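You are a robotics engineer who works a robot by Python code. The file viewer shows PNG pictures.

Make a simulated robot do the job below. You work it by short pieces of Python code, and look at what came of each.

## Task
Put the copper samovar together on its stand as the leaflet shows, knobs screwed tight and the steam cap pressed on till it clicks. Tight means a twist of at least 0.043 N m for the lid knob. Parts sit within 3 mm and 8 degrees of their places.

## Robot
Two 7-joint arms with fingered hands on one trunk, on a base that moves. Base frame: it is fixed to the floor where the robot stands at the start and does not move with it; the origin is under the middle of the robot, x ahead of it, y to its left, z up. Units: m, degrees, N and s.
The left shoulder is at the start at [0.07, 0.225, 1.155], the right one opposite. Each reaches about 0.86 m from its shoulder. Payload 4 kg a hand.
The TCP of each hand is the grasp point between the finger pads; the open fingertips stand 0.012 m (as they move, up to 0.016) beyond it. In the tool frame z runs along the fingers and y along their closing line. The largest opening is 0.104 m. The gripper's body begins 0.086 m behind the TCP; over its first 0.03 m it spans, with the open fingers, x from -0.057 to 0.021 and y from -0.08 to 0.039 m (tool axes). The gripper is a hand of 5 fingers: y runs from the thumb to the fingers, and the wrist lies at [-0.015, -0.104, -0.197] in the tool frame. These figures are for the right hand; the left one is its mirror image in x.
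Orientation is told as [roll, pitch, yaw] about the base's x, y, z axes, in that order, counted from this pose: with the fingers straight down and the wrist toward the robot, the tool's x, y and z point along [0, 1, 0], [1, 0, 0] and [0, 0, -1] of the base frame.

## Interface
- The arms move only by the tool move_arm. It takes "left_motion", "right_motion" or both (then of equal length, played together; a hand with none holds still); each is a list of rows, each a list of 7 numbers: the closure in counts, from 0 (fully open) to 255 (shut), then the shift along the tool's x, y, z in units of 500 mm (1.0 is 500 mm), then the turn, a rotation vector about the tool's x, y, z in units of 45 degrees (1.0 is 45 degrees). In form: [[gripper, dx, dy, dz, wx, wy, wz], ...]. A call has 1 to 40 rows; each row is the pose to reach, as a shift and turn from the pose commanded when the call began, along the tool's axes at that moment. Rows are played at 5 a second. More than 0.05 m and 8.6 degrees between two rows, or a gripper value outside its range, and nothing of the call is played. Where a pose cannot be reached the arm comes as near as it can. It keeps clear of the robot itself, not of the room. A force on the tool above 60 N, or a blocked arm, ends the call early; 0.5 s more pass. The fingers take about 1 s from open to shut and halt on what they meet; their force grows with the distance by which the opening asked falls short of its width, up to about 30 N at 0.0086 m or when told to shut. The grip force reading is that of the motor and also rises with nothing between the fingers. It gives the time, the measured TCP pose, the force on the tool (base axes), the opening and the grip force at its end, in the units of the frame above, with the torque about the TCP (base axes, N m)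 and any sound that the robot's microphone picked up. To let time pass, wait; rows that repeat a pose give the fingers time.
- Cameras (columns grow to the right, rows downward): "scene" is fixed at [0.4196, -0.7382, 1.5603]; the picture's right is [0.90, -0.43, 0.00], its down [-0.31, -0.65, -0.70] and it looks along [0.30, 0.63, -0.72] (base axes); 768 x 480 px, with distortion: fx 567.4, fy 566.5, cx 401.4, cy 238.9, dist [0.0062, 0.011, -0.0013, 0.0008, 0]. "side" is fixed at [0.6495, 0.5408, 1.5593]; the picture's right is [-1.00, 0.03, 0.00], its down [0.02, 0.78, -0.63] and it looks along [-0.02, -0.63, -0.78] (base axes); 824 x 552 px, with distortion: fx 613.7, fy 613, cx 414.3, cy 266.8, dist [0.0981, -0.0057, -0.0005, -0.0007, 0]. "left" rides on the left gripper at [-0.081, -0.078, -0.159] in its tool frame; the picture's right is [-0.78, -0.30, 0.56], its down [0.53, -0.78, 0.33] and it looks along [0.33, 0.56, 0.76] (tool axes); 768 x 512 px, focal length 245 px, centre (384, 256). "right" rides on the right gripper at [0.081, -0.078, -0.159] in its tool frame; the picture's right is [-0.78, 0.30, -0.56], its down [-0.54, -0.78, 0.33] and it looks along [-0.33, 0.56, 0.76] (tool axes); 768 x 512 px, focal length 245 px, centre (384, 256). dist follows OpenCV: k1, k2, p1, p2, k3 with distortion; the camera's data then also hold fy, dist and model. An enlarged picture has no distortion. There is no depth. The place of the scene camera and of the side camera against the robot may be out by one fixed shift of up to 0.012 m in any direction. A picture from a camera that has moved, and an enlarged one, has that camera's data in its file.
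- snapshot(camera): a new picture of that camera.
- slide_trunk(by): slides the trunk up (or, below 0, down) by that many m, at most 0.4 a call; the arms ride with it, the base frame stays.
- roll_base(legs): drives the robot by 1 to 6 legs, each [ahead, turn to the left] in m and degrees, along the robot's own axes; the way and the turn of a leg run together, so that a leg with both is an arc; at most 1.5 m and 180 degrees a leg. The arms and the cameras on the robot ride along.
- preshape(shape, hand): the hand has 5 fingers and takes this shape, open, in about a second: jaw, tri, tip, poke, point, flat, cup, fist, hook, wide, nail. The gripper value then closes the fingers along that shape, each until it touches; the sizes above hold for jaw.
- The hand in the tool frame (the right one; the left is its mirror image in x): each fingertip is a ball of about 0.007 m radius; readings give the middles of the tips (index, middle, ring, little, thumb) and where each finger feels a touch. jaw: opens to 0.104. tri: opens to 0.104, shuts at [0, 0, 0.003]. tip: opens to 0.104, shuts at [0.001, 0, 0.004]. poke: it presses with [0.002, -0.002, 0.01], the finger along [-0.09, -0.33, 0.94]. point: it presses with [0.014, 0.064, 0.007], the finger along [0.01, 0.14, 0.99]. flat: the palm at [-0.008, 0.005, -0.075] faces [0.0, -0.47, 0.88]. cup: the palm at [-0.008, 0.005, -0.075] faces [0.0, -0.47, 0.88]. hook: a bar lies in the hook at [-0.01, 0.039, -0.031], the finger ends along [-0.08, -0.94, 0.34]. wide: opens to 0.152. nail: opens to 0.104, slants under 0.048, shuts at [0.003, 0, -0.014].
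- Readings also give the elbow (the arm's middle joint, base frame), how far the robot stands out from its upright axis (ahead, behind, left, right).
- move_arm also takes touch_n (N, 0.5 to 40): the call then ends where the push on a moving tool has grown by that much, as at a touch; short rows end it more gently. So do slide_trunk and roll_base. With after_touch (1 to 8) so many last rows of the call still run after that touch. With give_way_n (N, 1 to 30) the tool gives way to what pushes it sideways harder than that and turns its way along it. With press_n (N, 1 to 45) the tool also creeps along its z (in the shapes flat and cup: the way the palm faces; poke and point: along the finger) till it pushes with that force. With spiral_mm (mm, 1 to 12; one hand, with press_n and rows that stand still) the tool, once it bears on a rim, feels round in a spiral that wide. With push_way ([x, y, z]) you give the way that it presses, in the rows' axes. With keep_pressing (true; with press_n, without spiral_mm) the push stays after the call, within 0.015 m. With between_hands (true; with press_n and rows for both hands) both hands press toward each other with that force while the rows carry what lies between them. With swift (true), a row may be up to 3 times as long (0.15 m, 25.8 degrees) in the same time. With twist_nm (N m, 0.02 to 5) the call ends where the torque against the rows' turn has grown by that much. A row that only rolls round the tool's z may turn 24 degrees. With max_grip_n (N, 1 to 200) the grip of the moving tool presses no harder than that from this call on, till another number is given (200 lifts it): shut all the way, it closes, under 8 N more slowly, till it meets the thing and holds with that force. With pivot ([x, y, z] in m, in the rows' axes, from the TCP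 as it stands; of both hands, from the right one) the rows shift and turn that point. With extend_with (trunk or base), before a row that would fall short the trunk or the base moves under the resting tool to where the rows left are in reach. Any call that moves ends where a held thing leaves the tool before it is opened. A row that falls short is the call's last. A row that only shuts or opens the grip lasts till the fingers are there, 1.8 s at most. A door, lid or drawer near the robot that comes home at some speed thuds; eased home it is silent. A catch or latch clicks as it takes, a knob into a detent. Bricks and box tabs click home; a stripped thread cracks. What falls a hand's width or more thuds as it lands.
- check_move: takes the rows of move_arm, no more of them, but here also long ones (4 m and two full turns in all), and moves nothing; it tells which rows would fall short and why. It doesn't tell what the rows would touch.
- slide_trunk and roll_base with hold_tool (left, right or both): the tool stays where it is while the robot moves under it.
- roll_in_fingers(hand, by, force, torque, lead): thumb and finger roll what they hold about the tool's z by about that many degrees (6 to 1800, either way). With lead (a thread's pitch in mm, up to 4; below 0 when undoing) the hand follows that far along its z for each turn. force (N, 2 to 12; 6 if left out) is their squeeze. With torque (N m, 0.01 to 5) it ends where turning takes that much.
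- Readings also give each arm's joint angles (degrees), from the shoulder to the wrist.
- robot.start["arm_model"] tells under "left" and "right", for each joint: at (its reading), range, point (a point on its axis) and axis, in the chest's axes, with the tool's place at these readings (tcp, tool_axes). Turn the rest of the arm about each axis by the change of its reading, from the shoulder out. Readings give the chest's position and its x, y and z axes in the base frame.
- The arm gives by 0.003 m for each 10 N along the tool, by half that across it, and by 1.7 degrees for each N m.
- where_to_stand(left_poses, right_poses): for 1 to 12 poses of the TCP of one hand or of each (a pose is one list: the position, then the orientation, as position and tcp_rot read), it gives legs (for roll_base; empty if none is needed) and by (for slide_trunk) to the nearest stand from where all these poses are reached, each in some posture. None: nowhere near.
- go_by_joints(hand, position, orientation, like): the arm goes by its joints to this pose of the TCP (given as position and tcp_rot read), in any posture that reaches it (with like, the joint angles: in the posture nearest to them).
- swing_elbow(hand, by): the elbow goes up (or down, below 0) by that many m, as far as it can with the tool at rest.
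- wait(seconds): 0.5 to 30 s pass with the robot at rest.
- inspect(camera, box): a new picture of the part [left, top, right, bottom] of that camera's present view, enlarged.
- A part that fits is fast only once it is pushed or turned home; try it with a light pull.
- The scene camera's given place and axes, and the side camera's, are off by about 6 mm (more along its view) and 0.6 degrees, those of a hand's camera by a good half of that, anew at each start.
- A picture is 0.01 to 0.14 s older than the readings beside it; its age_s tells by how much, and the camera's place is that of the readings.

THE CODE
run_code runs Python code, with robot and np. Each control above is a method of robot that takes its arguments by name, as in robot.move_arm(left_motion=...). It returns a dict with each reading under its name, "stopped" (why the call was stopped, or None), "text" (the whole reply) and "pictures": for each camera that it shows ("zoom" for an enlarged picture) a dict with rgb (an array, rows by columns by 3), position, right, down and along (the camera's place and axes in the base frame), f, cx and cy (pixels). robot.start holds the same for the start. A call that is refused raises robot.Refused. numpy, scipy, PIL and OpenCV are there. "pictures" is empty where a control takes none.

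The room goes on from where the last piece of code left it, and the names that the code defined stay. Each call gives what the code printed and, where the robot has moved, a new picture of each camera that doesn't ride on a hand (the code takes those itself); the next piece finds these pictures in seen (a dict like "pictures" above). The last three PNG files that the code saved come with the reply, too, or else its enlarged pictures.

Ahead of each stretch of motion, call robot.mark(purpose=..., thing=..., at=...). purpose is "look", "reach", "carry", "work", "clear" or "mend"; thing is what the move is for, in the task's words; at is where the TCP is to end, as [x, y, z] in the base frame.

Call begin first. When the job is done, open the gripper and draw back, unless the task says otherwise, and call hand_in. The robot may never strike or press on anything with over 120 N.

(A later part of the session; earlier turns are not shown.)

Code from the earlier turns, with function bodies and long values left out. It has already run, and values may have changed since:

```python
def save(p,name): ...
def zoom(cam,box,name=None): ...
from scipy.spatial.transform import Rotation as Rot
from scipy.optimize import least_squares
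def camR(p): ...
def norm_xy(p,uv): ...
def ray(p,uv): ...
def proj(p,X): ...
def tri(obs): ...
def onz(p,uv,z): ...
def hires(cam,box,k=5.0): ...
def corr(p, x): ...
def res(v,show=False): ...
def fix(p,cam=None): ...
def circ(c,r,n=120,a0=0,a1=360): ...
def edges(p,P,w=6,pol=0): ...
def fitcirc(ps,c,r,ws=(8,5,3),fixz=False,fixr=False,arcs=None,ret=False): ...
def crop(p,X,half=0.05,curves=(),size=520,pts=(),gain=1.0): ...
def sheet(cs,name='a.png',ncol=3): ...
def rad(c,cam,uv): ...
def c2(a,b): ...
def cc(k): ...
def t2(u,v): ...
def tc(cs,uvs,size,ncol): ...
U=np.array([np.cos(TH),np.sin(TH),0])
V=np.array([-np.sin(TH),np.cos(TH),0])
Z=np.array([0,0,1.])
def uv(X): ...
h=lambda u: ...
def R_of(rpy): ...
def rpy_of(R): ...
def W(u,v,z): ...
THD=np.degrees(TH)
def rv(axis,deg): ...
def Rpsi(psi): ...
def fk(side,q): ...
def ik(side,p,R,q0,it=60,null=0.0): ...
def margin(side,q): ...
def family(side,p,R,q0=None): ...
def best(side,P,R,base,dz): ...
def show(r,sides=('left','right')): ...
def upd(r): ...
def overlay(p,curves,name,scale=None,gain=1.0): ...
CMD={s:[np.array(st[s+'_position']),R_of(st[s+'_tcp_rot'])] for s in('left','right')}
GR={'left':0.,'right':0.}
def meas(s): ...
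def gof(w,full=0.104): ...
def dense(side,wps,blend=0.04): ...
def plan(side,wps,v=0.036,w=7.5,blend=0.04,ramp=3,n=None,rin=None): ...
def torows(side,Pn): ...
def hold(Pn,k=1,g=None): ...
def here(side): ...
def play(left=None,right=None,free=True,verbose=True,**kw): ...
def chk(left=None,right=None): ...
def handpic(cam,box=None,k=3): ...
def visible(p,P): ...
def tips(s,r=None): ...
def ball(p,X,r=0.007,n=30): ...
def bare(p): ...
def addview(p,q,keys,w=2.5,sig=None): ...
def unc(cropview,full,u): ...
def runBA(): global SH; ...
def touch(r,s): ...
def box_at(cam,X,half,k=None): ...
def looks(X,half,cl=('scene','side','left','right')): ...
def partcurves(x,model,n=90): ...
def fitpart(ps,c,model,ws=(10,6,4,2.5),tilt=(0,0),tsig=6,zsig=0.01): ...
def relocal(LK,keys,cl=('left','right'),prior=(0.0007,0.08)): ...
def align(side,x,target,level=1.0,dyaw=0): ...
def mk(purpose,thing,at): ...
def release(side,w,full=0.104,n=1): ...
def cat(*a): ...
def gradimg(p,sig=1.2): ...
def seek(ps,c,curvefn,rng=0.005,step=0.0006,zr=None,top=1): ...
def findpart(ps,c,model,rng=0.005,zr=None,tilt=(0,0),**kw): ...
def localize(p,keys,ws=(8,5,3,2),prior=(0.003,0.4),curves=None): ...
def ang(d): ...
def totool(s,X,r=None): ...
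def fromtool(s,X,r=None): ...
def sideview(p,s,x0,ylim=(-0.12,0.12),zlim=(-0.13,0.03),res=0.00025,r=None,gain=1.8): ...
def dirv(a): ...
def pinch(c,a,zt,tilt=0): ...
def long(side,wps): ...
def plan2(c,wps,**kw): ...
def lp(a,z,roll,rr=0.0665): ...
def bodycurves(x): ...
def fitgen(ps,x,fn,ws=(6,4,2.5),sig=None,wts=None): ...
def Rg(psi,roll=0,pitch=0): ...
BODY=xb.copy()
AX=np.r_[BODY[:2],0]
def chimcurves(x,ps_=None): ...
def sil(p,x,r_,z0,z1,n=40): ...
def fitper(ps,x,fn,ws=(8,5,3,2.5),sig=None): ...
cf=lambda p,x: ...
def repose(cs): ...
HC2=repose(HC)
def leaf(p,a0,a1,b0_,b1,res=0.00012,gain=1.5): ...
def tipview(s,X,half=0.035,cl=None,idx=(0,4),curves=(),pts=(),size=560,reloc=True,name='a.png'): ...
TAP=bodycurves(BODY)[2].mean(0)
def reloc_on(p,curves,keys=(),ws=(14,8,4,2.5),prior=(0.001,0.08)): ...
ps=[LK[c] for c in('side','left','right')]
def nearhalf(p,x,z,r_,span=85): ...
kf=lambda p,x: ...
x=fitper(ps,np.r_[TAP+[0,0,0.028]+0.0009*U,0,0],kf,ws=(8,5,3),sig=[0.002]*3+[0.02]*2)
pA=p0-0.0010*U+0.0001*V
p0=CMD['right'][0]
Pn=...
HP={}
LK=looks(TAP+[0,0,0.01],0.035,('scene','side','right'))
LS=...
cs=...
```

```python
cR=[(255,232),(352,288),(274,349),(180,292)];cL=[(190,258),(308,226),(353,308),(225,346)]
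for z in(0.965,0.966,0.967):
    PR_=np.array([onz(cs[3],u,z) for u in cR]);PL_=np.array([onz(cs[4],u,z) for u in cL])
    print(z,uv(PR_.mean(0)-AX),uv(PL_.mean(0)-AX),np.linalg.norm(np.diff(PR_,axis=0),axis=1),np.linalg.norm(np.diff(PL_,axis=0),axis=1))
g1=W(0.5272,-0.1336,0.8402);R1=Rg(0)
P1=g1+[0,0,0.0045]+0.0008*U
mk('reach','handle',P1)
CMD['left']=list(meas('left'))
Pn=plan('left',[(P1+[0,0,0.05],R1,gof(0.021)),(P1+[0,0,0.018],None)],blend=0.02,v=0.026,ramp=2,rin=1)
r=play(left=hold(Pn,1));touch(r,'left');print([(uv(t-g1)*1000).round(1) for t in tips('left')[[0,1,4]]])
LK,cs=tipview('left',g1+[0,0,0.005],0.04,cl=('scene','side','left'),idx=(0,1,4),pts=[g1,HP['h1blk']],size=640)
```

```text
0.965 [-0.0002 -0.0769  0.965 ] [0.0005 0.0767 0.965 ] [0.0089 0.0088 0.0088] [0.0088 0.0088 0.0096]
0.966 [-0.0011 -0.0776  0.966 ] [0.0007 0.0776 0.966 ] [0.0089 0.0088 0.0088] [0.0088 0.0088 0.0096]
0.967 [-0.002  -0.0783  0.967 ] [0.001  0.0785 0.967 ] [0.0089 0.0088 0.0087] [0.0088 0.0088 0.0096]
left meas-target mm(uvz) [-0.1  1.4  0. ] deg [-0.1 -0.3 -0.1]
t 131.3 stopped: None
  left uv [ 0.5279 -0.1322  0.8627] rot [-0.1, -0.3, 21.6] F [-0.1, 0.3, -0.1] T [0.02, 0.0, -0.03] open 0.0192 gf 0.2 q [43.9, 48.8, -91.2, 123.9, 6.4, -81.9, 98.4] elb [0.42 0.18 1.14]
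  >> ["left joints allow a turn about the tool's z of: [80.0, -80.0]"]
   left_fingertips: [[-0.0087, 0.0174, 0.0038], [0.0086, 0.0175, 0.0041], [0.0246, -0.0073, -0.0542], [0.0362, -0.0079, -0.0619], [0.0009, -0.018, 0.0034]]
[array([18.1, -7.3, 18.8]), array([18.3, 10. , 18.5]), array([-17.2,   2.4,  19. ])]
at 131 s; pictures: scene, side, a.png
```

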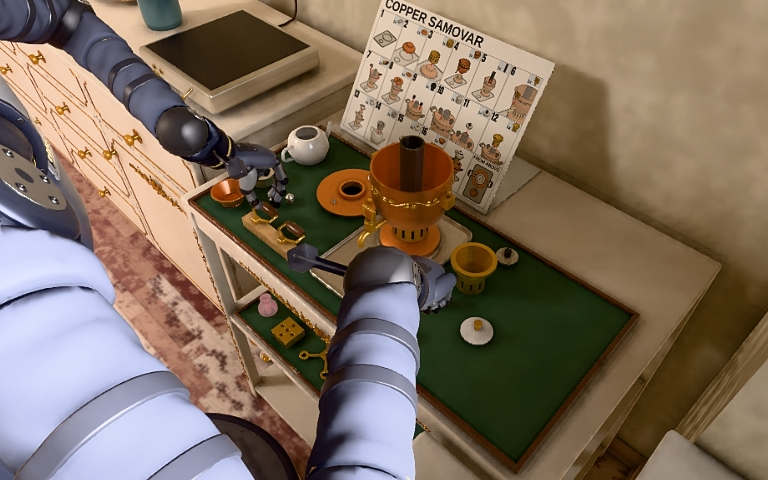

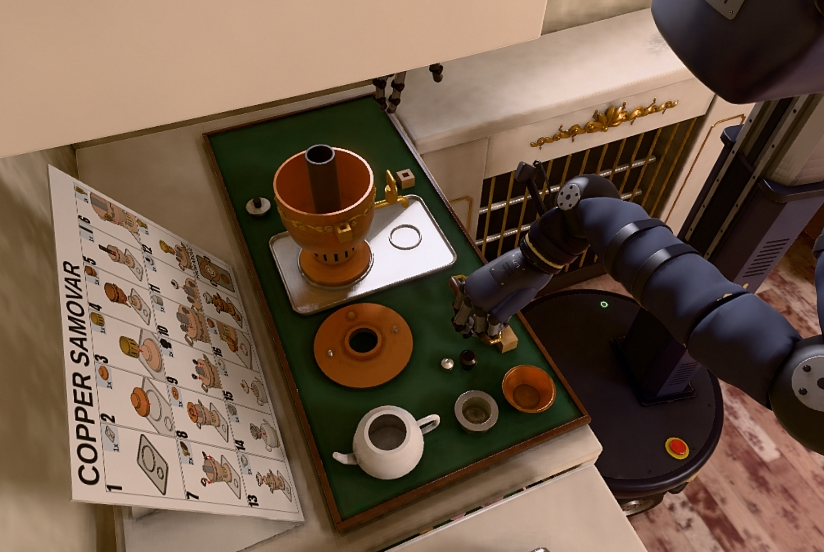

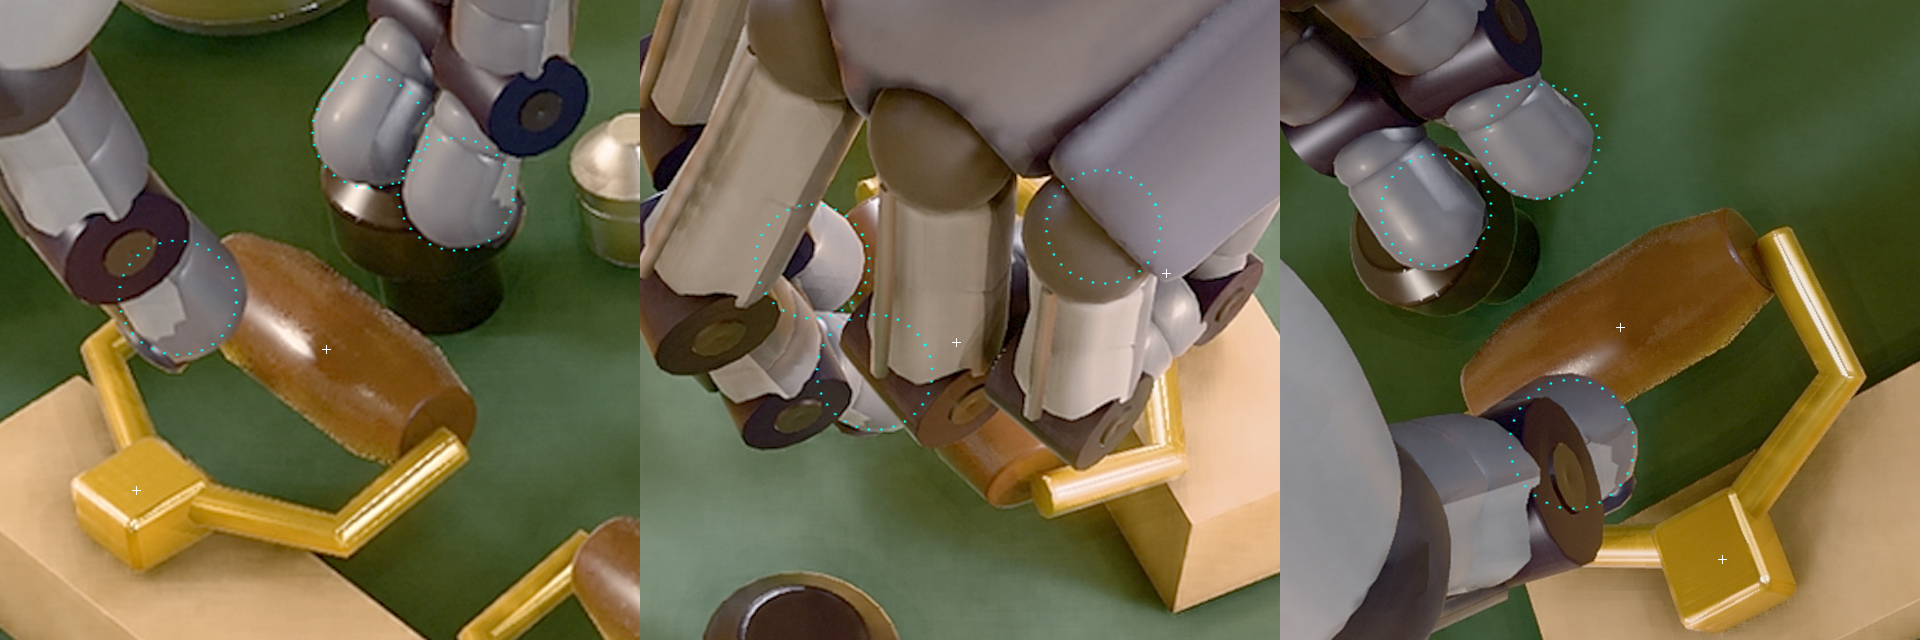

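```python
SOCK={'R':AX+W(-0.0009,-0.0775,0.9659),'L':AX+W(0.0007,0.0775,0.9659)}
p0=CMD['left'][0]
Pn=plan('left',[(p0+0.0005*U-0.001*V-[0,0,0.0185],None)],v=0.005,ramp=1,rin=0)
r=play(left=Pn,touch_n=3,free=False);touch(r,'left')
if not r['stopped']:
    r=play(left=hold(here('left'),3,255)[1:],max_grip_n=16,free=False);touch(r,'left')
print([(uv(t-g1)*1000).round(1) for t in tips('left')[[0,1,4]]])
LK,cs=tipview('left',g1,0.04,cl=('scene','left'),idx=(0,1,4),pts=[g1,HP['h1blk']],size=640)
```

```text
left meas-target mm(uvz) [ 0.6  1.6 -0.4] deg [0.34 0.2  0.04]
t 132.8 stopped: None
  left uv [ 0.5291 -0.1325  0.8438] rot [0.3, 0.1, 21.7] F [-0.5, 0.4, 0.6] T [-0.04, 0.02, 0.02] open 0.0193 gf 0.0 q [42.5, 47.5, -91.5, 120.9, 5.2, -80.4, 98.6] elb [0.42 0.18 1.13]
  >> ["left joints allow a turn about the tool's z of: [80.0, -80.0]"]
   left_fingertips: [[-0.0087, 0.0174, 0.0038], [0.0086, 0.0175, 0.0041], [0.0246, -0.0073, -0.0542], [0.0362, -0.0079, -0.0619], [0.0002, -0.0173, 0.0032]]
   left_touch: [-, -, -, -, [-0.0024, -0.022, 0.0064]]
left meas-target mm(uvz) [ 0.2  1.6 -0.7] deg [0.34 0.2  0.04]
t 134.4 stopped: None
  left uv [ 0.5287 -0.1325  0.8435] rot [0.3, 0.1, 21.7] F [0.8, -1.4, 0.3] T [-0.02, -0.02, -0.02] open 0.0107 gf 16.1 q [42.5, 47.5, -91.5, 120.9, 5.1, -80.4, 98.7] elb [0.42 0.18 1.13]
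  >> ["left joints allow a turn about the tool's z of: [80.0, -80.0]"]
   left_mean force: [0.41, 0.17, 0.58]
   left_fingertips: [[-0.0084, 0.012, 0.0046], [0.008, 0.0116, 0.0033], [0.0253, -0.0073, -0.0631], [0.036, -0.0074, -0.0687], [-0.0005, -0.0141, 0.0027]]
   left_touch: [[-0.0082, 0.0082, 0.0051], [0.008, 0.0086, 0.0046], -, -, [0.0002, -0.0092, 0.0043]]
[array([13.5, -7.2, -1.4]), array([13.1,  9.1,  0. ]), array([-12.6,   0.6,   0.6])]
at 134 s; pictures: scene, side, a.png
```

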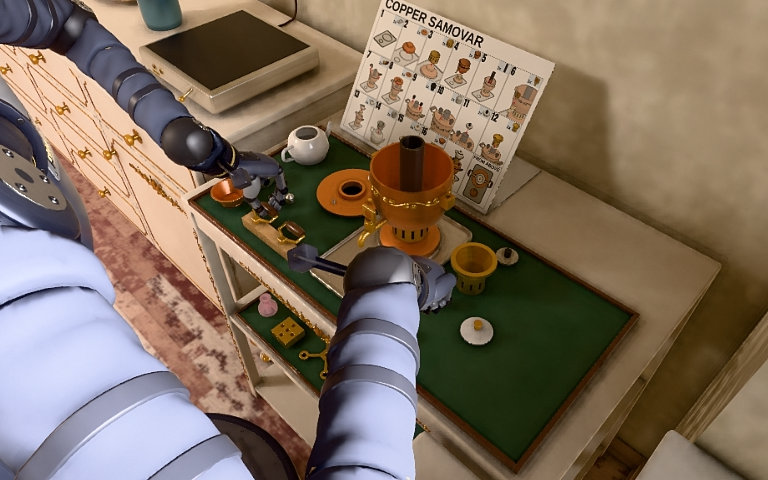

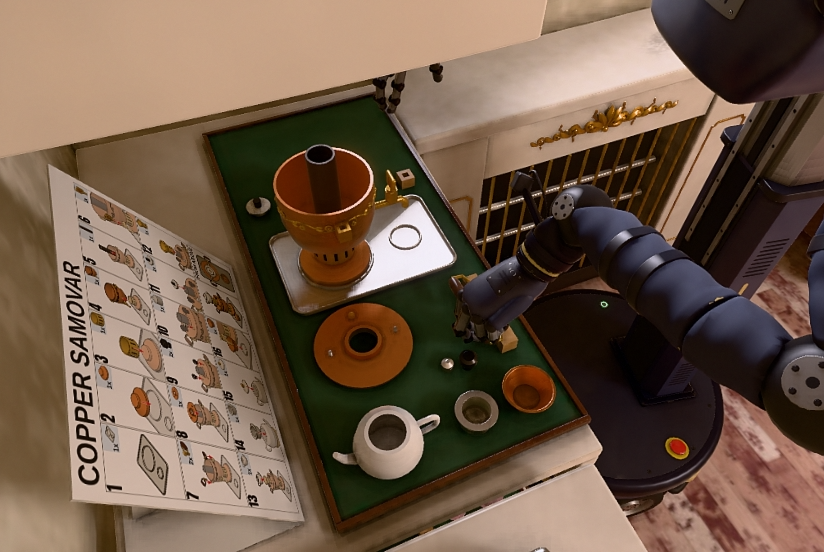

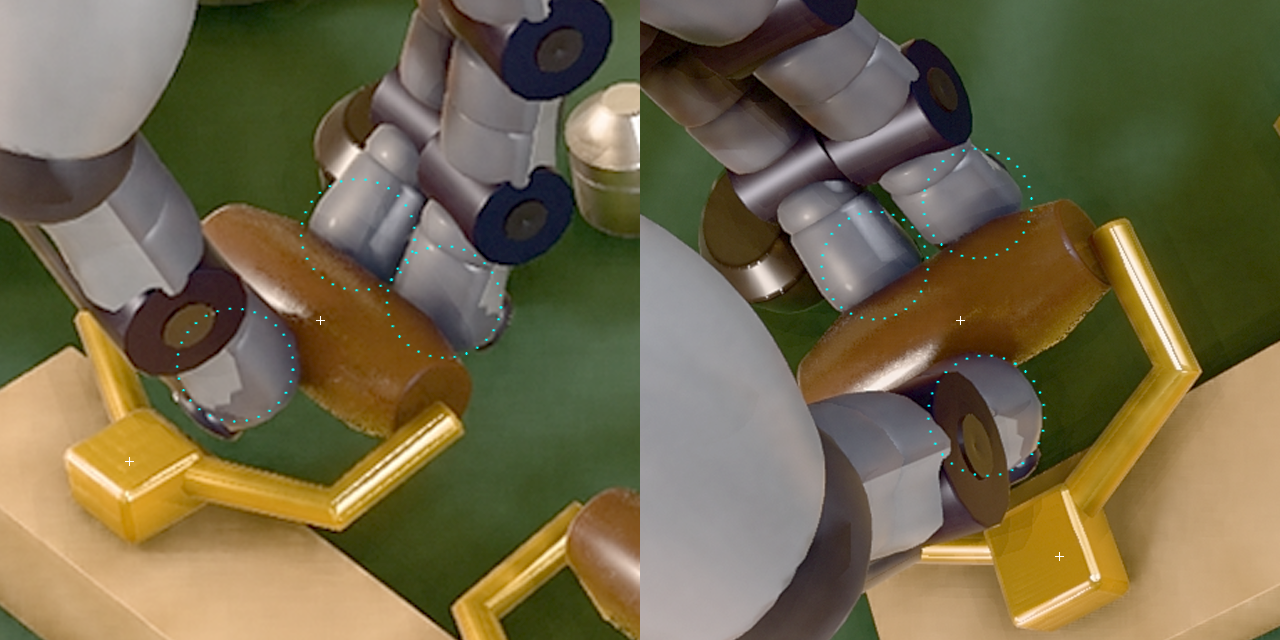

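```python
B1=W(0.497,-0.134,0.8373);byaw=np.degrees(BODY[5])
p0,Rc=CMD['left'];Q=rv(Z,-90+byaw);Bt=SOCK['R']+[0,0,0.0085]
Pt=Bt+Q@(p0-B1);Rt=Q@Rc
mk('carry','handle',Pt)
P1_=plan('left',[(p0+[0,0,0.026],None)],v=0.01,ramp=0,rin=2)
D2=plan('left',[(p0+[0,0,0.026],None),(W(0.535,-0.16,1.06),rv(Z,-15)@Rc),(W(0.585,-0.37,1.09),rv(Z,-65)@Rc),(Pt+[0,0,0.085],Rt),(Pt+[0,0,0.025],None)],blend=[0.002,0.07,0.06,0.03],v=0.036,ramp=4,rin=0)
Pn=np.vstack([P1_,D2[D2[:,2]>p0[2]+0.04]])
chk(left=Pn);r=play(left=Pn);touch(r,'left')
def square(c,h,yaw,n=8):
    Q=rv(Z,THD+yaw);cs_=np.array([[h,h,0],[-h,h,0],[-h,-h,0],[h,-h,0],[h,h,0]])@Q.T+c
    return [np.linspace(cs_[i],cs_[i+1],n+2)[1:-1] for i in range(4)]
LK=looks(SOCK['R']+[0,0,0.015]-0.012*V,0.045)
cs=[crop(p,SOCK['R']+[0,0,0.015]-0.012*V,0.04,[np.vstack(square(SOCK['R'],0.0044,byaw)),np.vstack(square(Bt+[0,0,0.025],0.006,byaw))],size=700,gain=1.5) for p in LK.values()];sheet(cs,'a.png',2)
```

```text
check 23 rows: every row is in reach
left fingertips at the last pose, as now bent (base frame): [[0.791, -0.2, 1.002], [0.807, -0.194, 1.002], [0.816, -0.17, 1.069], [0.826, -0.165, 1.075], [0.79, -0.173, 1.003]]
left meas-target mm(uvz) [ 1.5  1.7 -1. ] deg [ 0.3  -0.14  0.1 ]
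t 139.5 stopped: None
  left uv [ 0.6708 -0.4656  1.0053] rot [0.1, 0.2, -68.9] F [0.2, -0.5, -1.7] T [0.01, 0.02, 0.03] open 0.0109 gf 16.0 q [72.0, -1.1, -73.7, 50.6, 86.2, -59.6, -35.6] elb [ 0.52 -0.1   1.21]
  >> ["left joints allow a turn about the tool's z of: [20.0, -110.0]"]
   left_fingertips: [[-0.0087, 0.0122, 0.004], [0.0099, 0.0114, 0.0044], [0.0251, -0.0044, -0.0653], [0.0367, -0.0057, -0.071], [-0.0005, -0.0141, 0.0027]]
   left_touch: [[-0.0081, 0.0077, 0.0049], [0.0092, 0.0068, 0.004], -, -, [0.0009, -0.0094, 0.0035]]
at 139 s; pictures: scene, side, a.png
```

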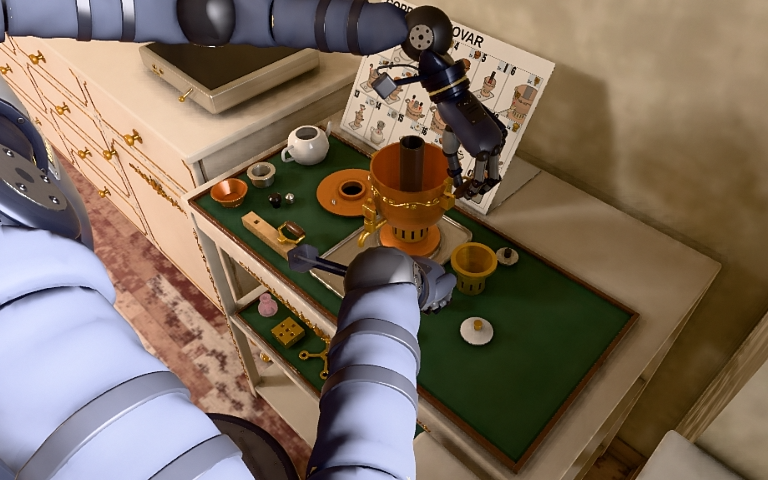

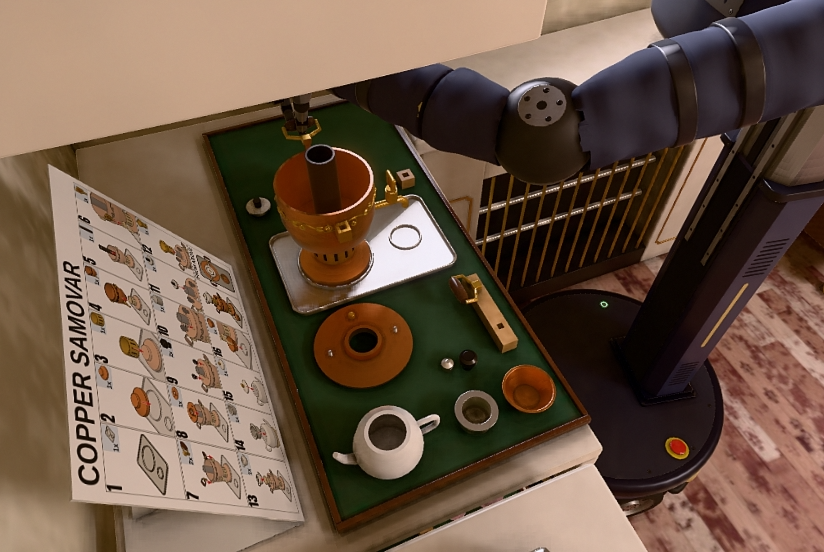

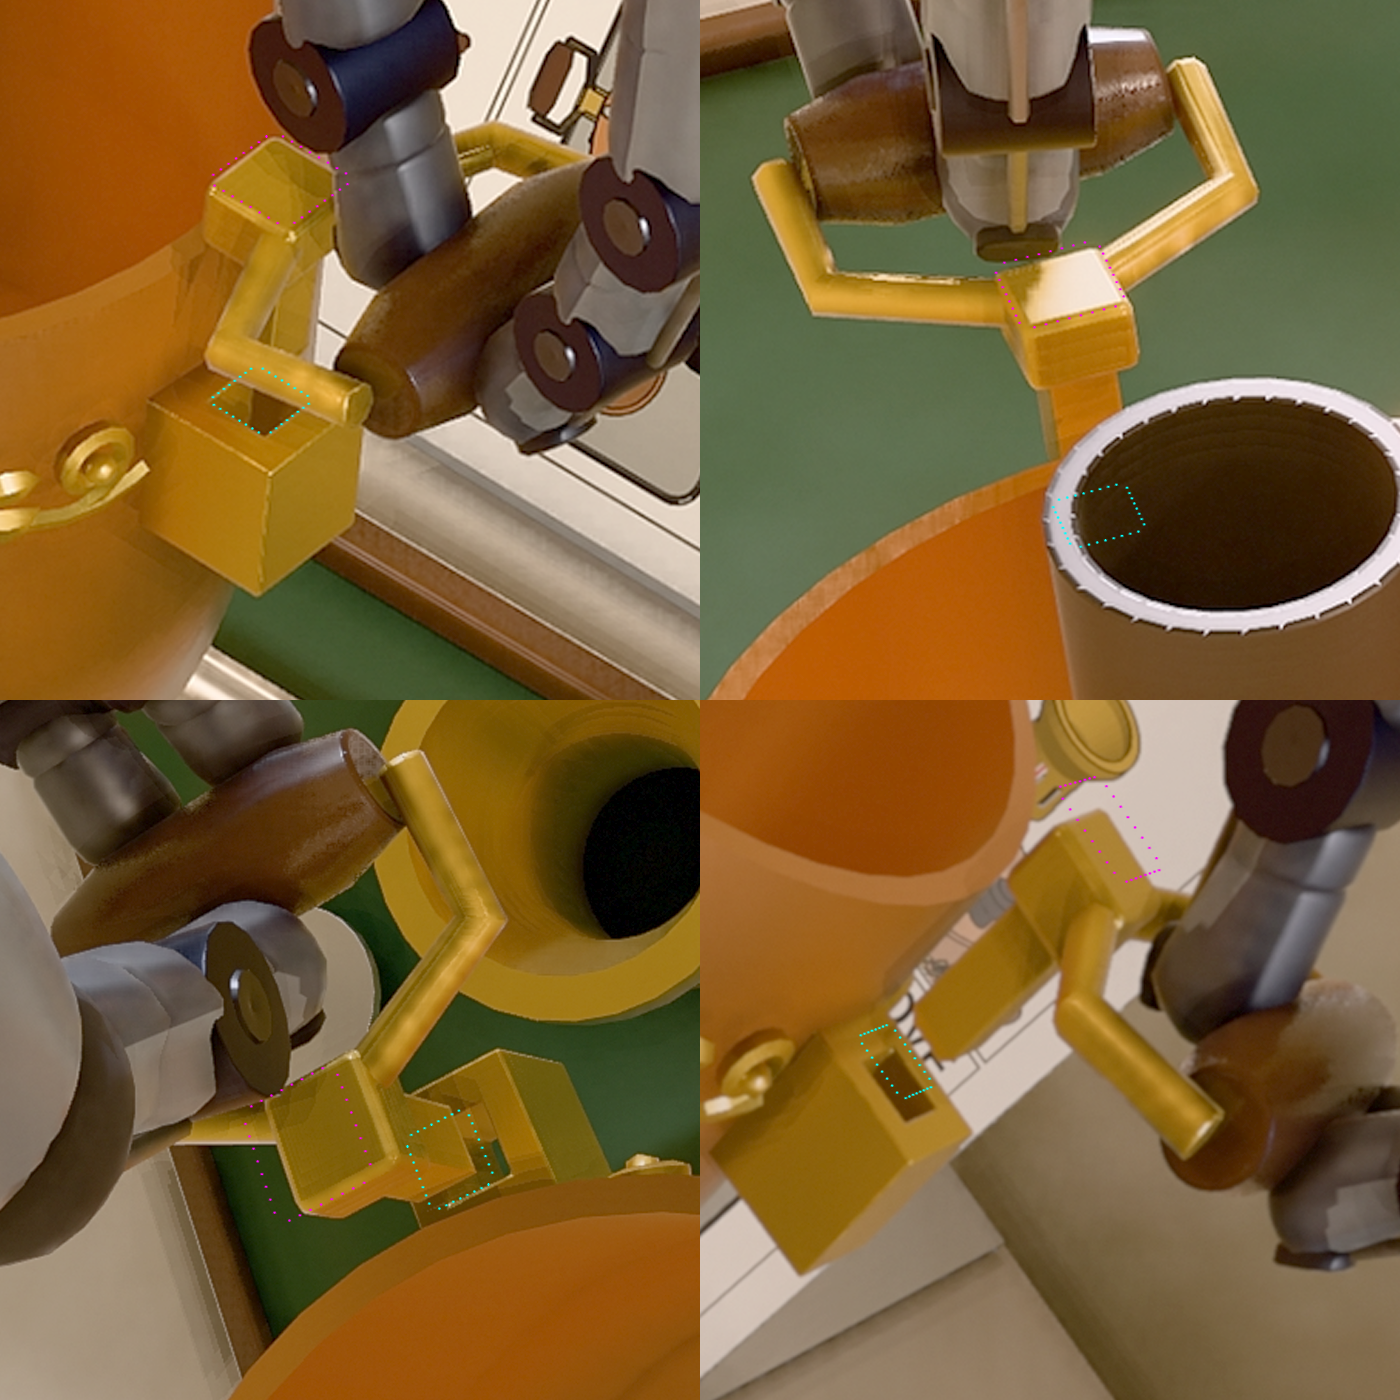

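```python
def sockcurves(k):
    c=SOCK[k];return square(c,0.0044,byaw,10)+square(c,0.0085,byaw,14)
def reloc_pts(p,pairs,prior=(0.002,0.15)):
    f=lambda x:np.r_[np.concatenate([proj(corr(p,x),X)[0]-np.array(u) for X,u in pairs])/2,x[:3]/prior[0],x[3:]/np.radians(prior[1])]
    return corr(p,least_squares(f,np.zeros(6),x_scale=0.001).x)
cs[3]=reloc_pts(cs[3],[(SOCK['R'],(202,384))])
cs[2]=reloc_pts(cs[2],[(SOCK['R']+rv(Z,byaw)@W(-0.0085,-0.0085,0),(497,350))])
for i in(2,3):cs[i]=reloc_on(cs[i],sockcurves('R'),keys=['body_o','body_i'],ws=(8,5,3))
HM={'blk':[0,0,0],'e+':[0.030,0.025,0.003],'e-':[0.030,-0.025,0.003],'l+':[0.0123,0.0245,-0.0013],'l-':[0.0123,-0.0245,-0.0013]}
def hR(x): return Rot.from_rotvec([x[3],x[4],0]).as_matrix()@rv(Z,THD+np.degrees(x[5]))
def fitpts(obs,x0,model):
    f=lambda x:np.concatenate([proj(p,x[:3]+hR(x)@np.array(model[k]))[0]-np.array(u) for p,k,u in obs])
    s=least_squares(f,x0,x_scale=0.001,loss='soft_l1',f_scale=3);x=s.x
    print('pts fit',uv(x[:3]).round(4),'tilt u,v',np.degrees(uv([x[3],x[4],0]))[:2].round(2),'yaw',np.degrees(x[5]).round(2),'res',f(x).round(0));return x
obs=[(cs[0],'blk',(275,182)),(cs[1],'blk',(362,287)),(cs[2],'blk',(332,427)),(cs[3],'blk',(412,165)),
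 (cs[0],'e-',(355,407)),(cs[1],'e-',(487,68)),(cs[2],'e-',(400,62)),(cs[3],'e-',(503,435)),(cs[1],'e+',(69,172)),
 (cs[0],'l-',(220,352)),(cs[1],'l-',(543,190)),(cs[2],'l-',(485,215)),(cs[3],'l-',(373,305)),(cs[1],'l+',(120,297))]
xh=fitpts(obs,np.r_[Bt+[0,0,0.024],0,0,np.radians(-90)],HM)
def pegcurves(x,h=0.0039,z0=-0.009,z1=-0.0235):
    R=hR(x);return [np.linspace([a*h,b*h,z0],[a*h,b*h,z1],14)@R.T+x[:3] for a in(1,-1) for b in(1,-1)]
print('peg off',(uv(xh[:3]+hR(xh)@[0,0,-0.024]-SOCK['R'])*1000).round(1))
sheet([crop(p,SOCK['R']+[0,0,0.016],0.026,[np.vstack(sockcurves('R')),np.vstack(pegcurves(xh))],size=640,pts=[xh[:3]+hR(xh)@np.array(m) for m in HM.values()]) for p in cs],'a.png',2)
```

```text
left reloc [ 0.1 -0.  -0.5] [ 0.62 88.  ]
right reloc [ 0.8  0.1 -0.2] [  0.43 137.  ]
pts fit [ 0.6695 -0.4357  0.9988] tilt u,v [ 2.88 -0.86] yaw -89.06 res [ 2.  2.  1.  2. -4.  7. -3. -4. -5. -2.  3.  1.  6. -4. -1. -1. -3.  4.  4.  1. -4. -5. -0. -0.  3.  8.  1. -5.]
peg off [0.1 1.4 8.9]
at 139 s; pictures: a.png
```

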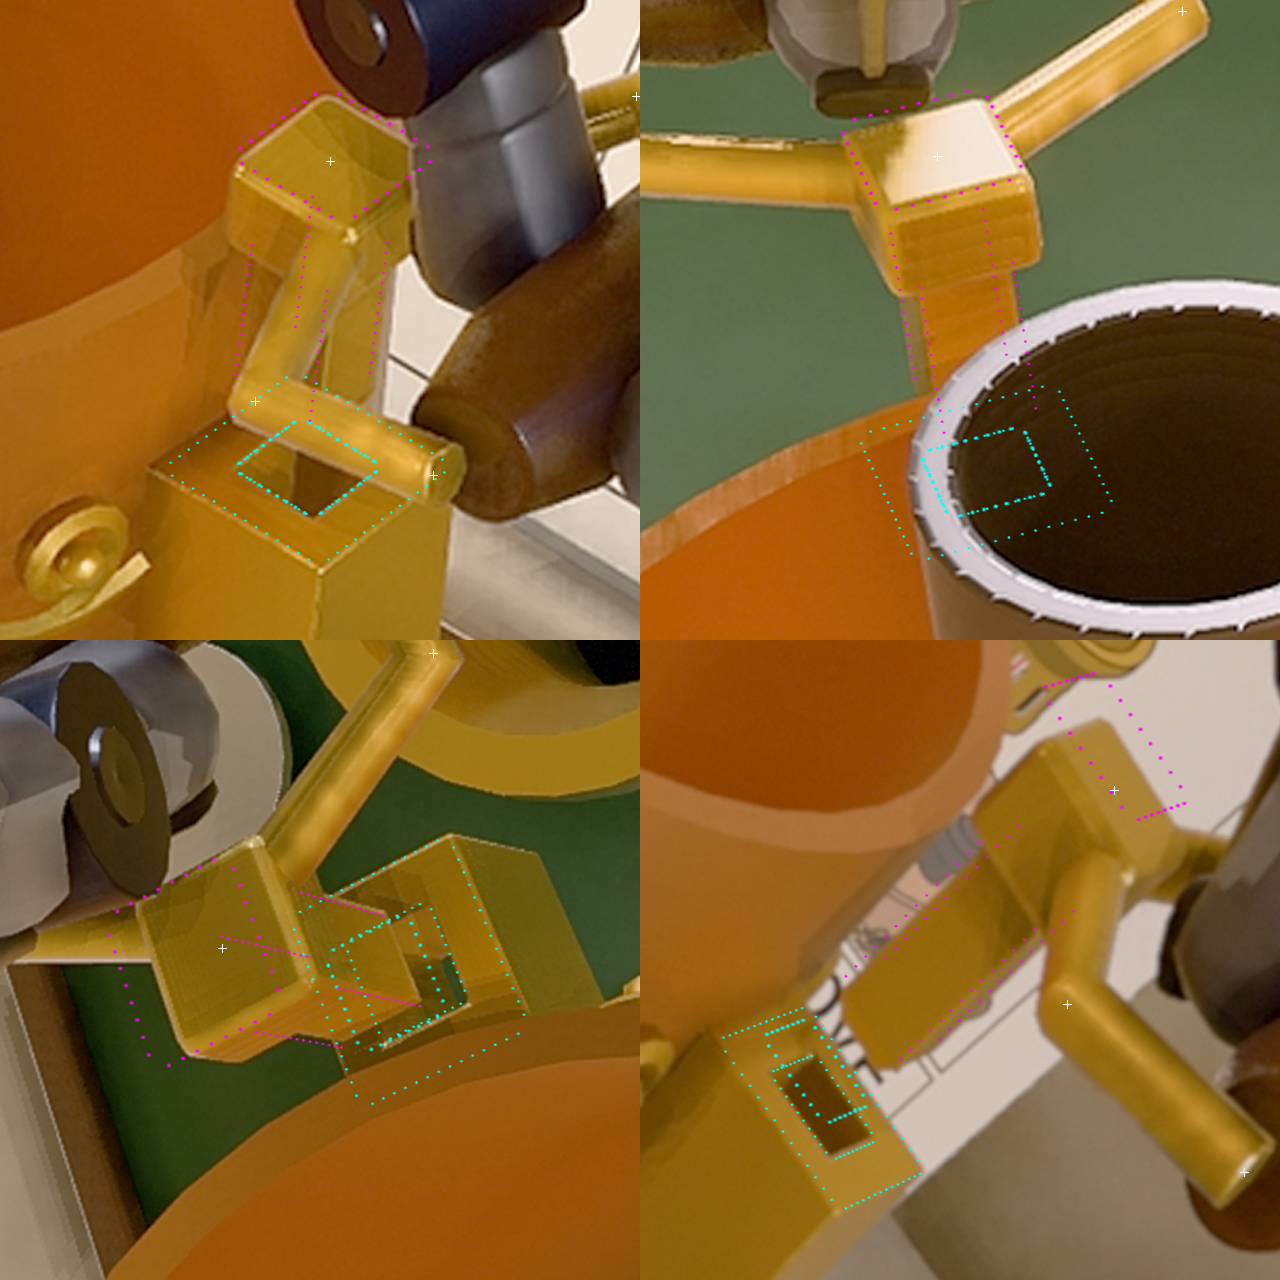

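```python
PS=[dict(p,**{k:c[k] for k in('position','right','down','along')}) for p,c in zip(LK.values(),cs)]
def pegsil(p,x,h=0.0039,z0=-0.011,z1=-0.022):
    Ps=pegcurves(x,h,z0,z1);u=[proj(p,P) for P in Ps];t=u[0][-1]-u[0][0];n=np.array([t[1],-t[0]]);s=[(a.mean(0)@n) for a in u]
    return [Ps[int(np.argmin(s))],Ps[int(np.argmax(s))]]
def hf(p,x):
    c=pegsil(p,x,z1=-0.016 if p['cam']=='side' else -0.022)
    return c
xh2=fitper(PS,np.r_[xh[:3],xh[3]*0.5,xh[4]*0.5,xh[5]],hf,ws=(8,6,4),sig=[0.001,0.001,0.0003,0.03,0.03,0.01])
print('peg off',(uv(xh2[:3]+hR(xh2)@[0,0,-0.024]-SOCK['R'])*1000).round(1))
sheet([crop(p,SOCK['R']+[0,0,0.014],0.022,[np.vstack(sockcurves('R')),np.vstack(hf(p,xh2))],size=560,gain=1.5,pts=[xh2[:3]]) for p in PS],'a.png',2)
```

```text
fit uvz [ 0.6698 -0.4359  0.9988] tilt u,v [ 1.94 -0.37] yaw [-88.64] inl 0.52 112
peg off [0.2 0.7 8.9]
at 139 s; pictures: a.png
```

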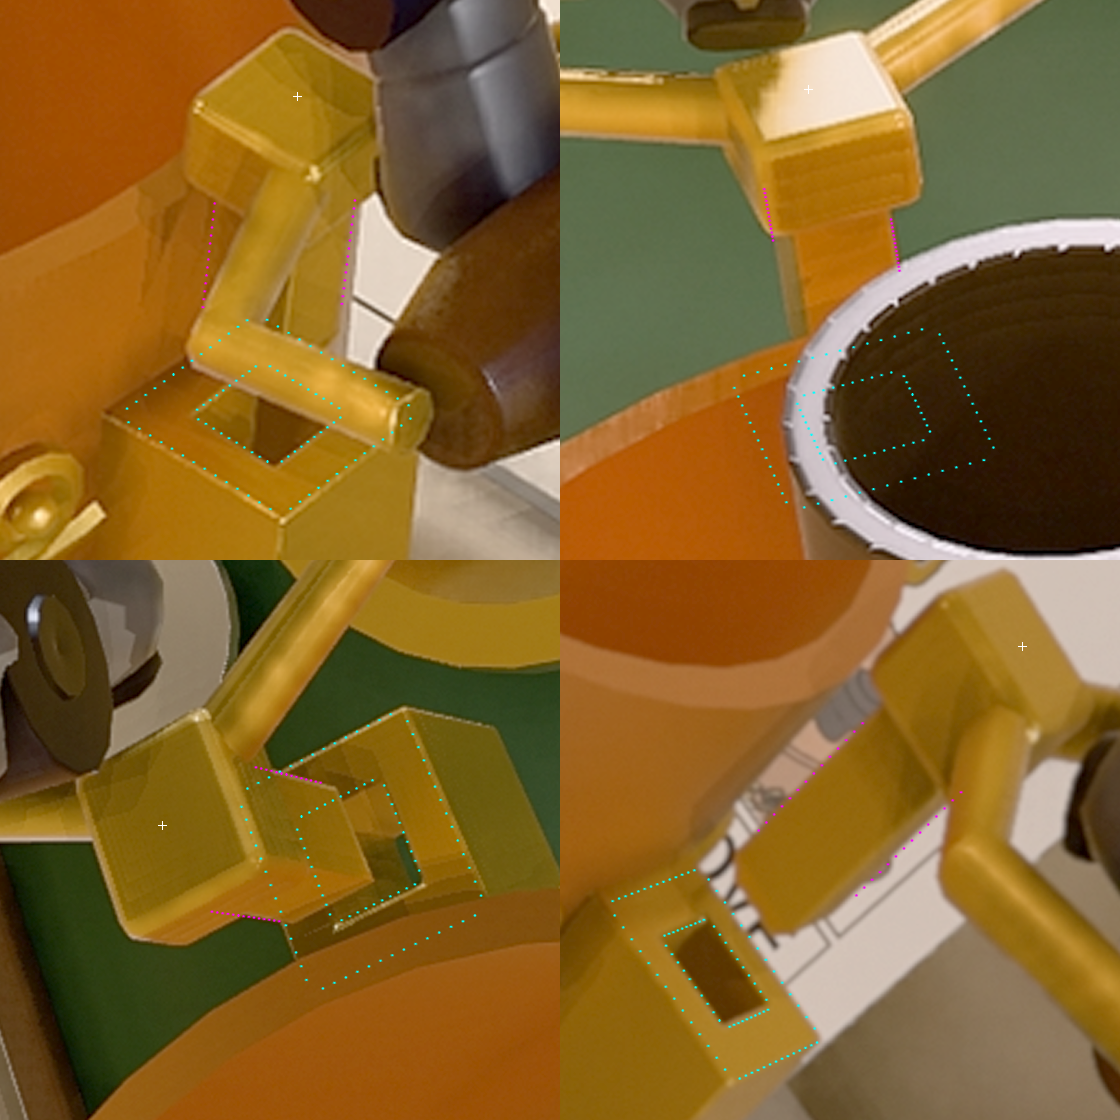

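```python
pA,RA=align('left',xh2,SOCK['R']+[0,0,0.029],dyaw=-1.5)
Pn=plan('left',[(pA,RA),(pA-[0,0,0.0203],None)],v=0.003,w=1.2,blend=0.001,ramp=2,rin=0)
r=play(left=Pn,touch_n=3,free=False)
LK=looks(SOCK['R']+[0,0,0.005]-0.012*V,0.045,('scene','left','right'))
sheet([crop(p,SOCK['R']+[0,0,0.004]-0.008*V,0.028,[np.vstack(sockcurves('R'))],size=620,gain=1.5) for p in LK.values()])
```

```text
left meas-target mm(uvz) [ 1.  -1.2 -0.2] deg [0.14 0.05 0.36]
t 141.7 stopped: None
  left uv [ 0.6701 -0.4676  0.9826] rot [-0.4, -1.8, -70.1] F [-0.5, 0.2, -0.3] T [0.02, 0.03, -0.02] open 0.0105 gf 16.2 q [69.1, -1.3, -72.4, 48.7, 87.1, -57.7, -40.7] elb [ 0.51 -0.1   1.19]
  >> ["left joints allow a turn about the tool's z of: [20.0, -110.0]"]
at 142 s; pictures: scene, side, a.png
```

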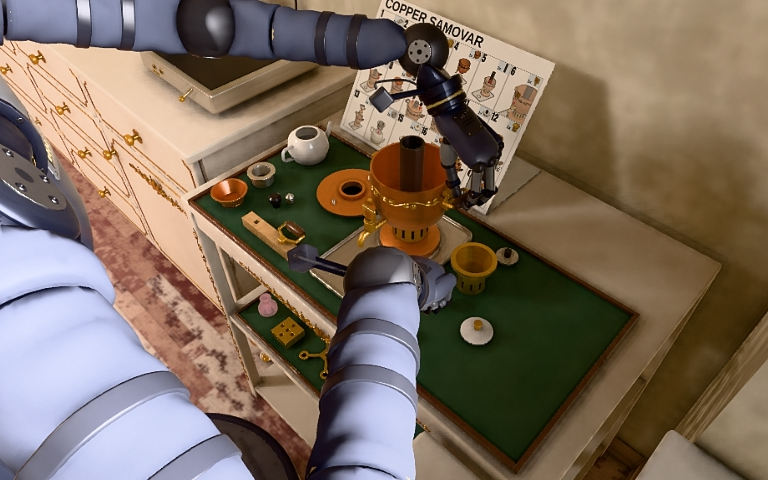

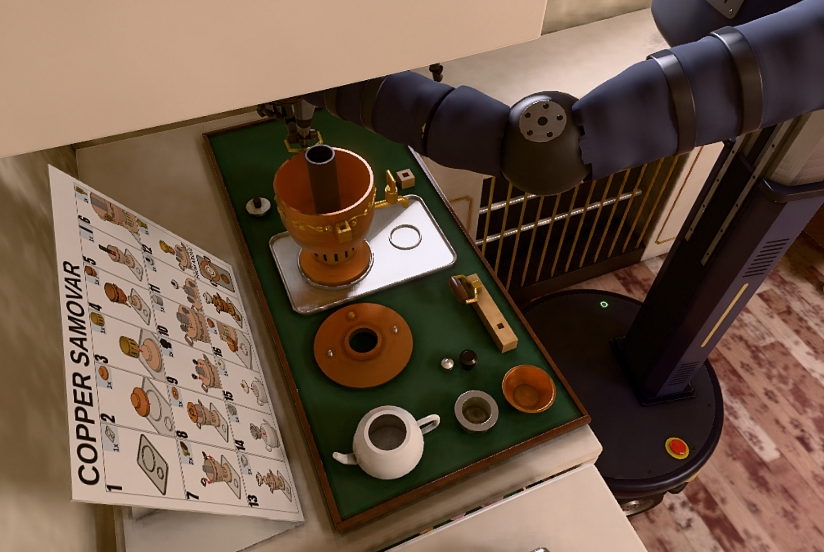

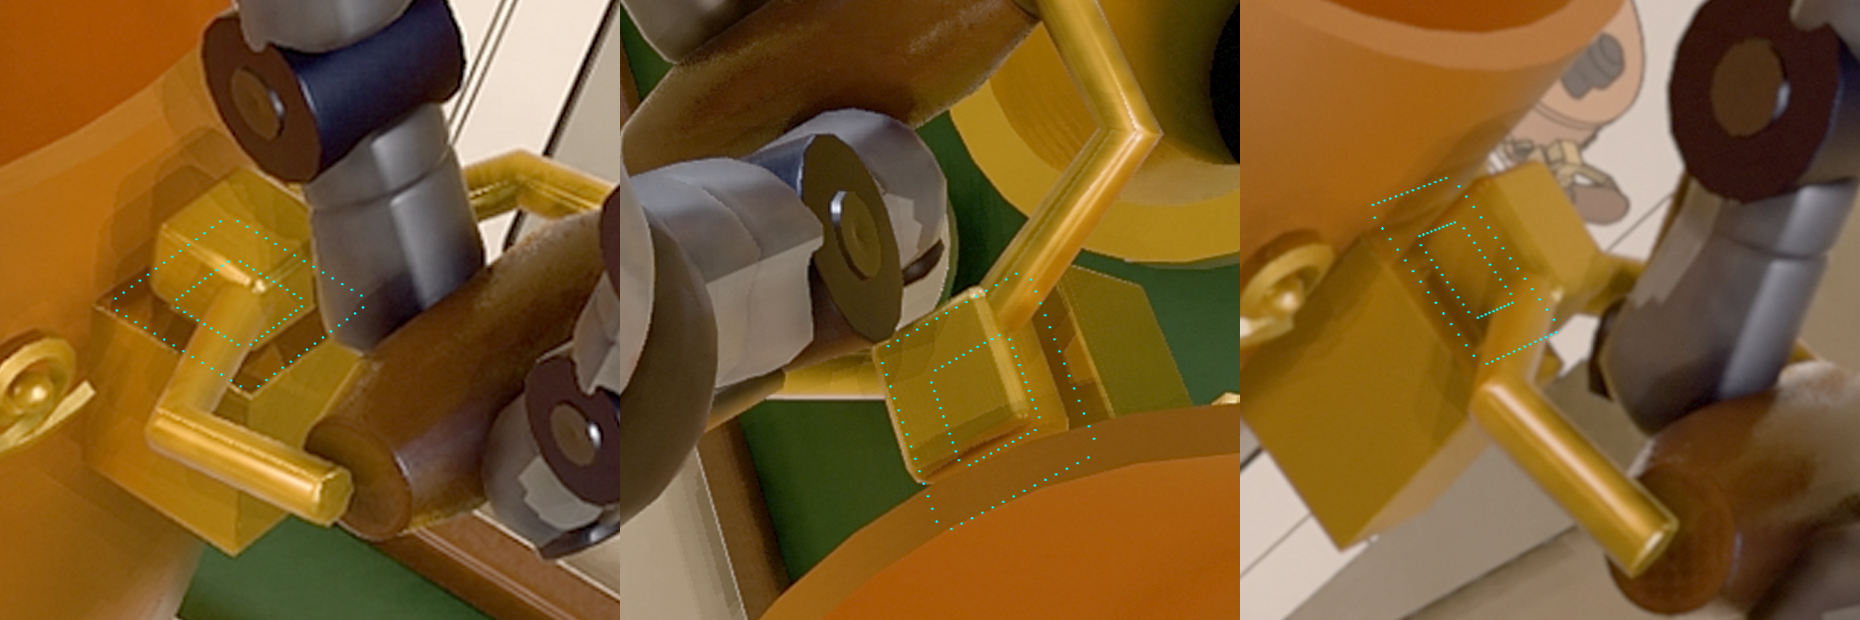

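```python
p0=CMD['left'][0];mk('clear','handle',W(0.6,0.05,1.02))
Pn=release('left',0.0205);Pn[:,:3]+=-0.0004*V
r=play(left=Pn,verbose=False,free=False);touch(r,'left');p0=CMD['left'][0]
P1_=plan('left',[(p0+[0,0,0.02],None)],v=0.01,ramp=0,rin=1)
D2=plan('left',[(p0+[0,0,0.02],None),(p0+[0,0,0.10],None),(W(0.61,-0.2,1.09),Rg(-40)),(W(0.6,0.05,1.02),Rg(0),gof(0.066))],blend=[0.002,0.035,0.08],v=0.04,ramp=3,rin=0)
PnL=np.vstack([P1_,D2[D2[:,2]>p0[2]+0.03]])
chk(left=PnL);r=play(left=PnL)
g2=W(0.5273,-0.2088,0.8402);P2=g2+[0,0,0.0045]+0.0012*U
mk('reach','handle',P2);CMD['right']=list(meas('right'))
Pn=plan('right',[(W(0.45,-0.36,0.97),Rg(12),gof(0.04)),(W(0.51,-0.225,0.94),Rg(0),gof(0.021)),(P2+[0,0,0.05],None),(P2+[0,0,0.018],None)],blend=[0.06,0.02,0.015],v=0.034,ramp=3,rin=2)
chk(right=Pn)
LK=looks(SOCK['R']+[0,0,0.005]-0.012*V,0.04,('scene','right'))
sheet([crop(p,SOCK['R']+[0,0,0.004]-0.012*V,0.035,[np.vstack(sockcurves('R'))],size=620,gain=1.5,pts=[SOCK['R']+[0,0,0.008]]) for p in LK.values()])
```

```text
left_fingertips: [[-0.009, 0.0173, 0.0045], [0.0094, 0.017, 0.0045], [0.0251, -0.0044, -0.0653], [0.0367, -0.0057, -0.071], [0.0, -0.0177, 0.0024]]
   left_touch: [-, -, -, -, [-0.0032, -0.0261, 0.007]]
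check 21 rows: every row is in reach
left fingertips at the last pose, as now bent (base frame): [[0.558, 0.266, 1.016], [0.551, 0.283, 1.016], [0.526, 0.29, 1.085], [0.519, 0.3, 1.091], [0.522, 0.261, 1.017]]
left meas-target mm(uvz) [-0.2  0.5  0.2] deg [-0.2  0.3  0. ]
t 147.8 stopped: None
  left uv [0.5998 0.0505 1.0202] rot [-0.2, 0.3, 21.7] F [0.5, -0.9, -0.1] T [0.0, 0.01, -0.03] open 0.0642 gf 0.1 q [57.2, 87.8, -74.9, 130.2, 42.9, -59.4, 68.5] elb [0.31 0.3  1.29]
  >> ["left joints allow a turn about the tool's z of: [220.0, -110.0]"]
check 15 rows: every row is in reach
right fingertips at the last pose, as now bent (base frame): [[0.617, 0.029, 0.858], [0.627, 0.015, 0.858], [0.572, -0.025, 0.918], [0.574, -0.036, 0.924], [0.514, -0.02, 0.861]]
at 148 s; pictures: scene, side, a.png
```

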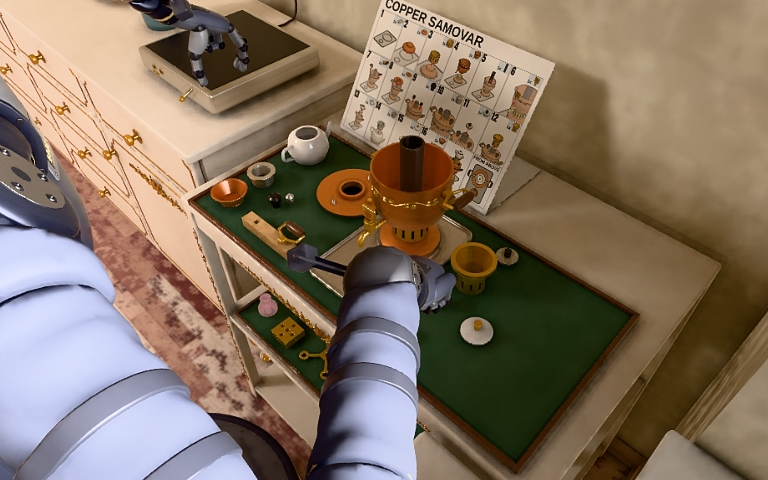

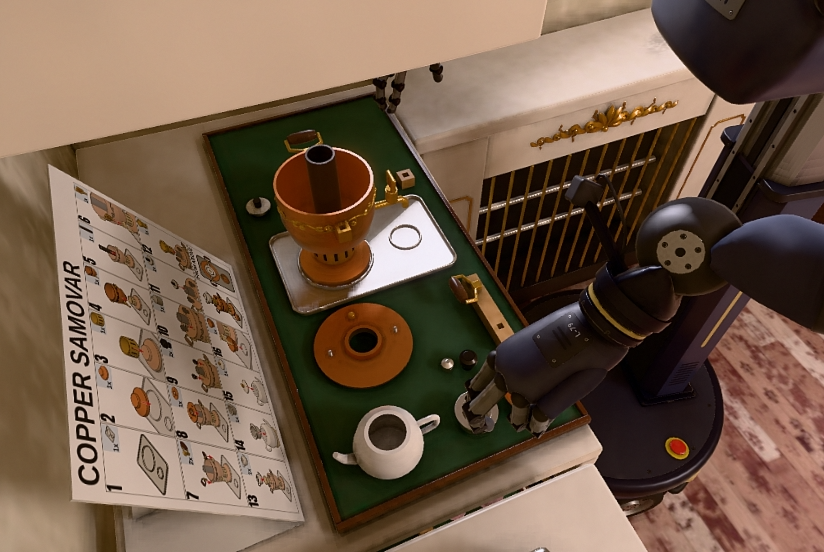

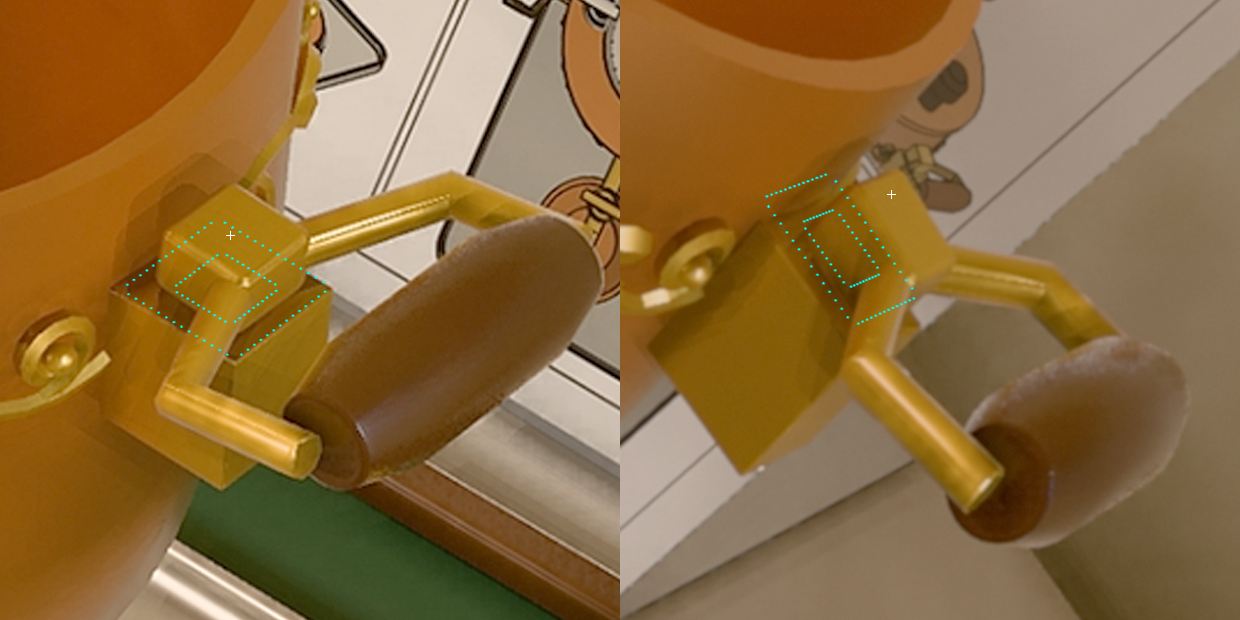

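```python
r=play(right=hold(Pn,1));touch(r,'right');print([(uv(t-g2)*1000).round(1) for t in tips('right')[[0,1,4]]])
LK,cs=tipview('right',g2+[0,0,0.005],0.04,cl=('side','left','right'),idx=(0,1,4),pts=[g2,HP['h2blk']],size=640)
```

```text
right meas-target mm(uvz) [-0.2 -0.4 -0.5] deg [ 0.2  0.2 -0.4]
t 151.3 stopped: None
  right uv [ 0.5283 -0.2092  0.8622] rot [0.2, 0.2, 21.3] F [-0.8, -0.1, 0.4] T [-0.02, 0.03, 0.01] open 0.021 gf 0.0 q [31.3, 5.8, -74.6, 98.1, -1.5, -84.6, 65.7] elb [ 0.3  -0.5   1.02]
  >> ["right joints allow a turn about the tool's z of: [30.0, -180.0]"]
   right_fingertips: [[0.0092, 0.0181, 0.0034], [-0.0089, 0.0176, 0.0039], [-0.025, -0.0069, -0.0552], [-0.0364, -0.0076, -0.062], [-0.0003, -0.0185, 0.0028]]
[array([19.2,  8.7, 18.6]), array([18.5, -9.4, 18. ]), array([-17.5,  -0.5,  19.3])]
at 151 s; pictures: scene, side, a.png
```

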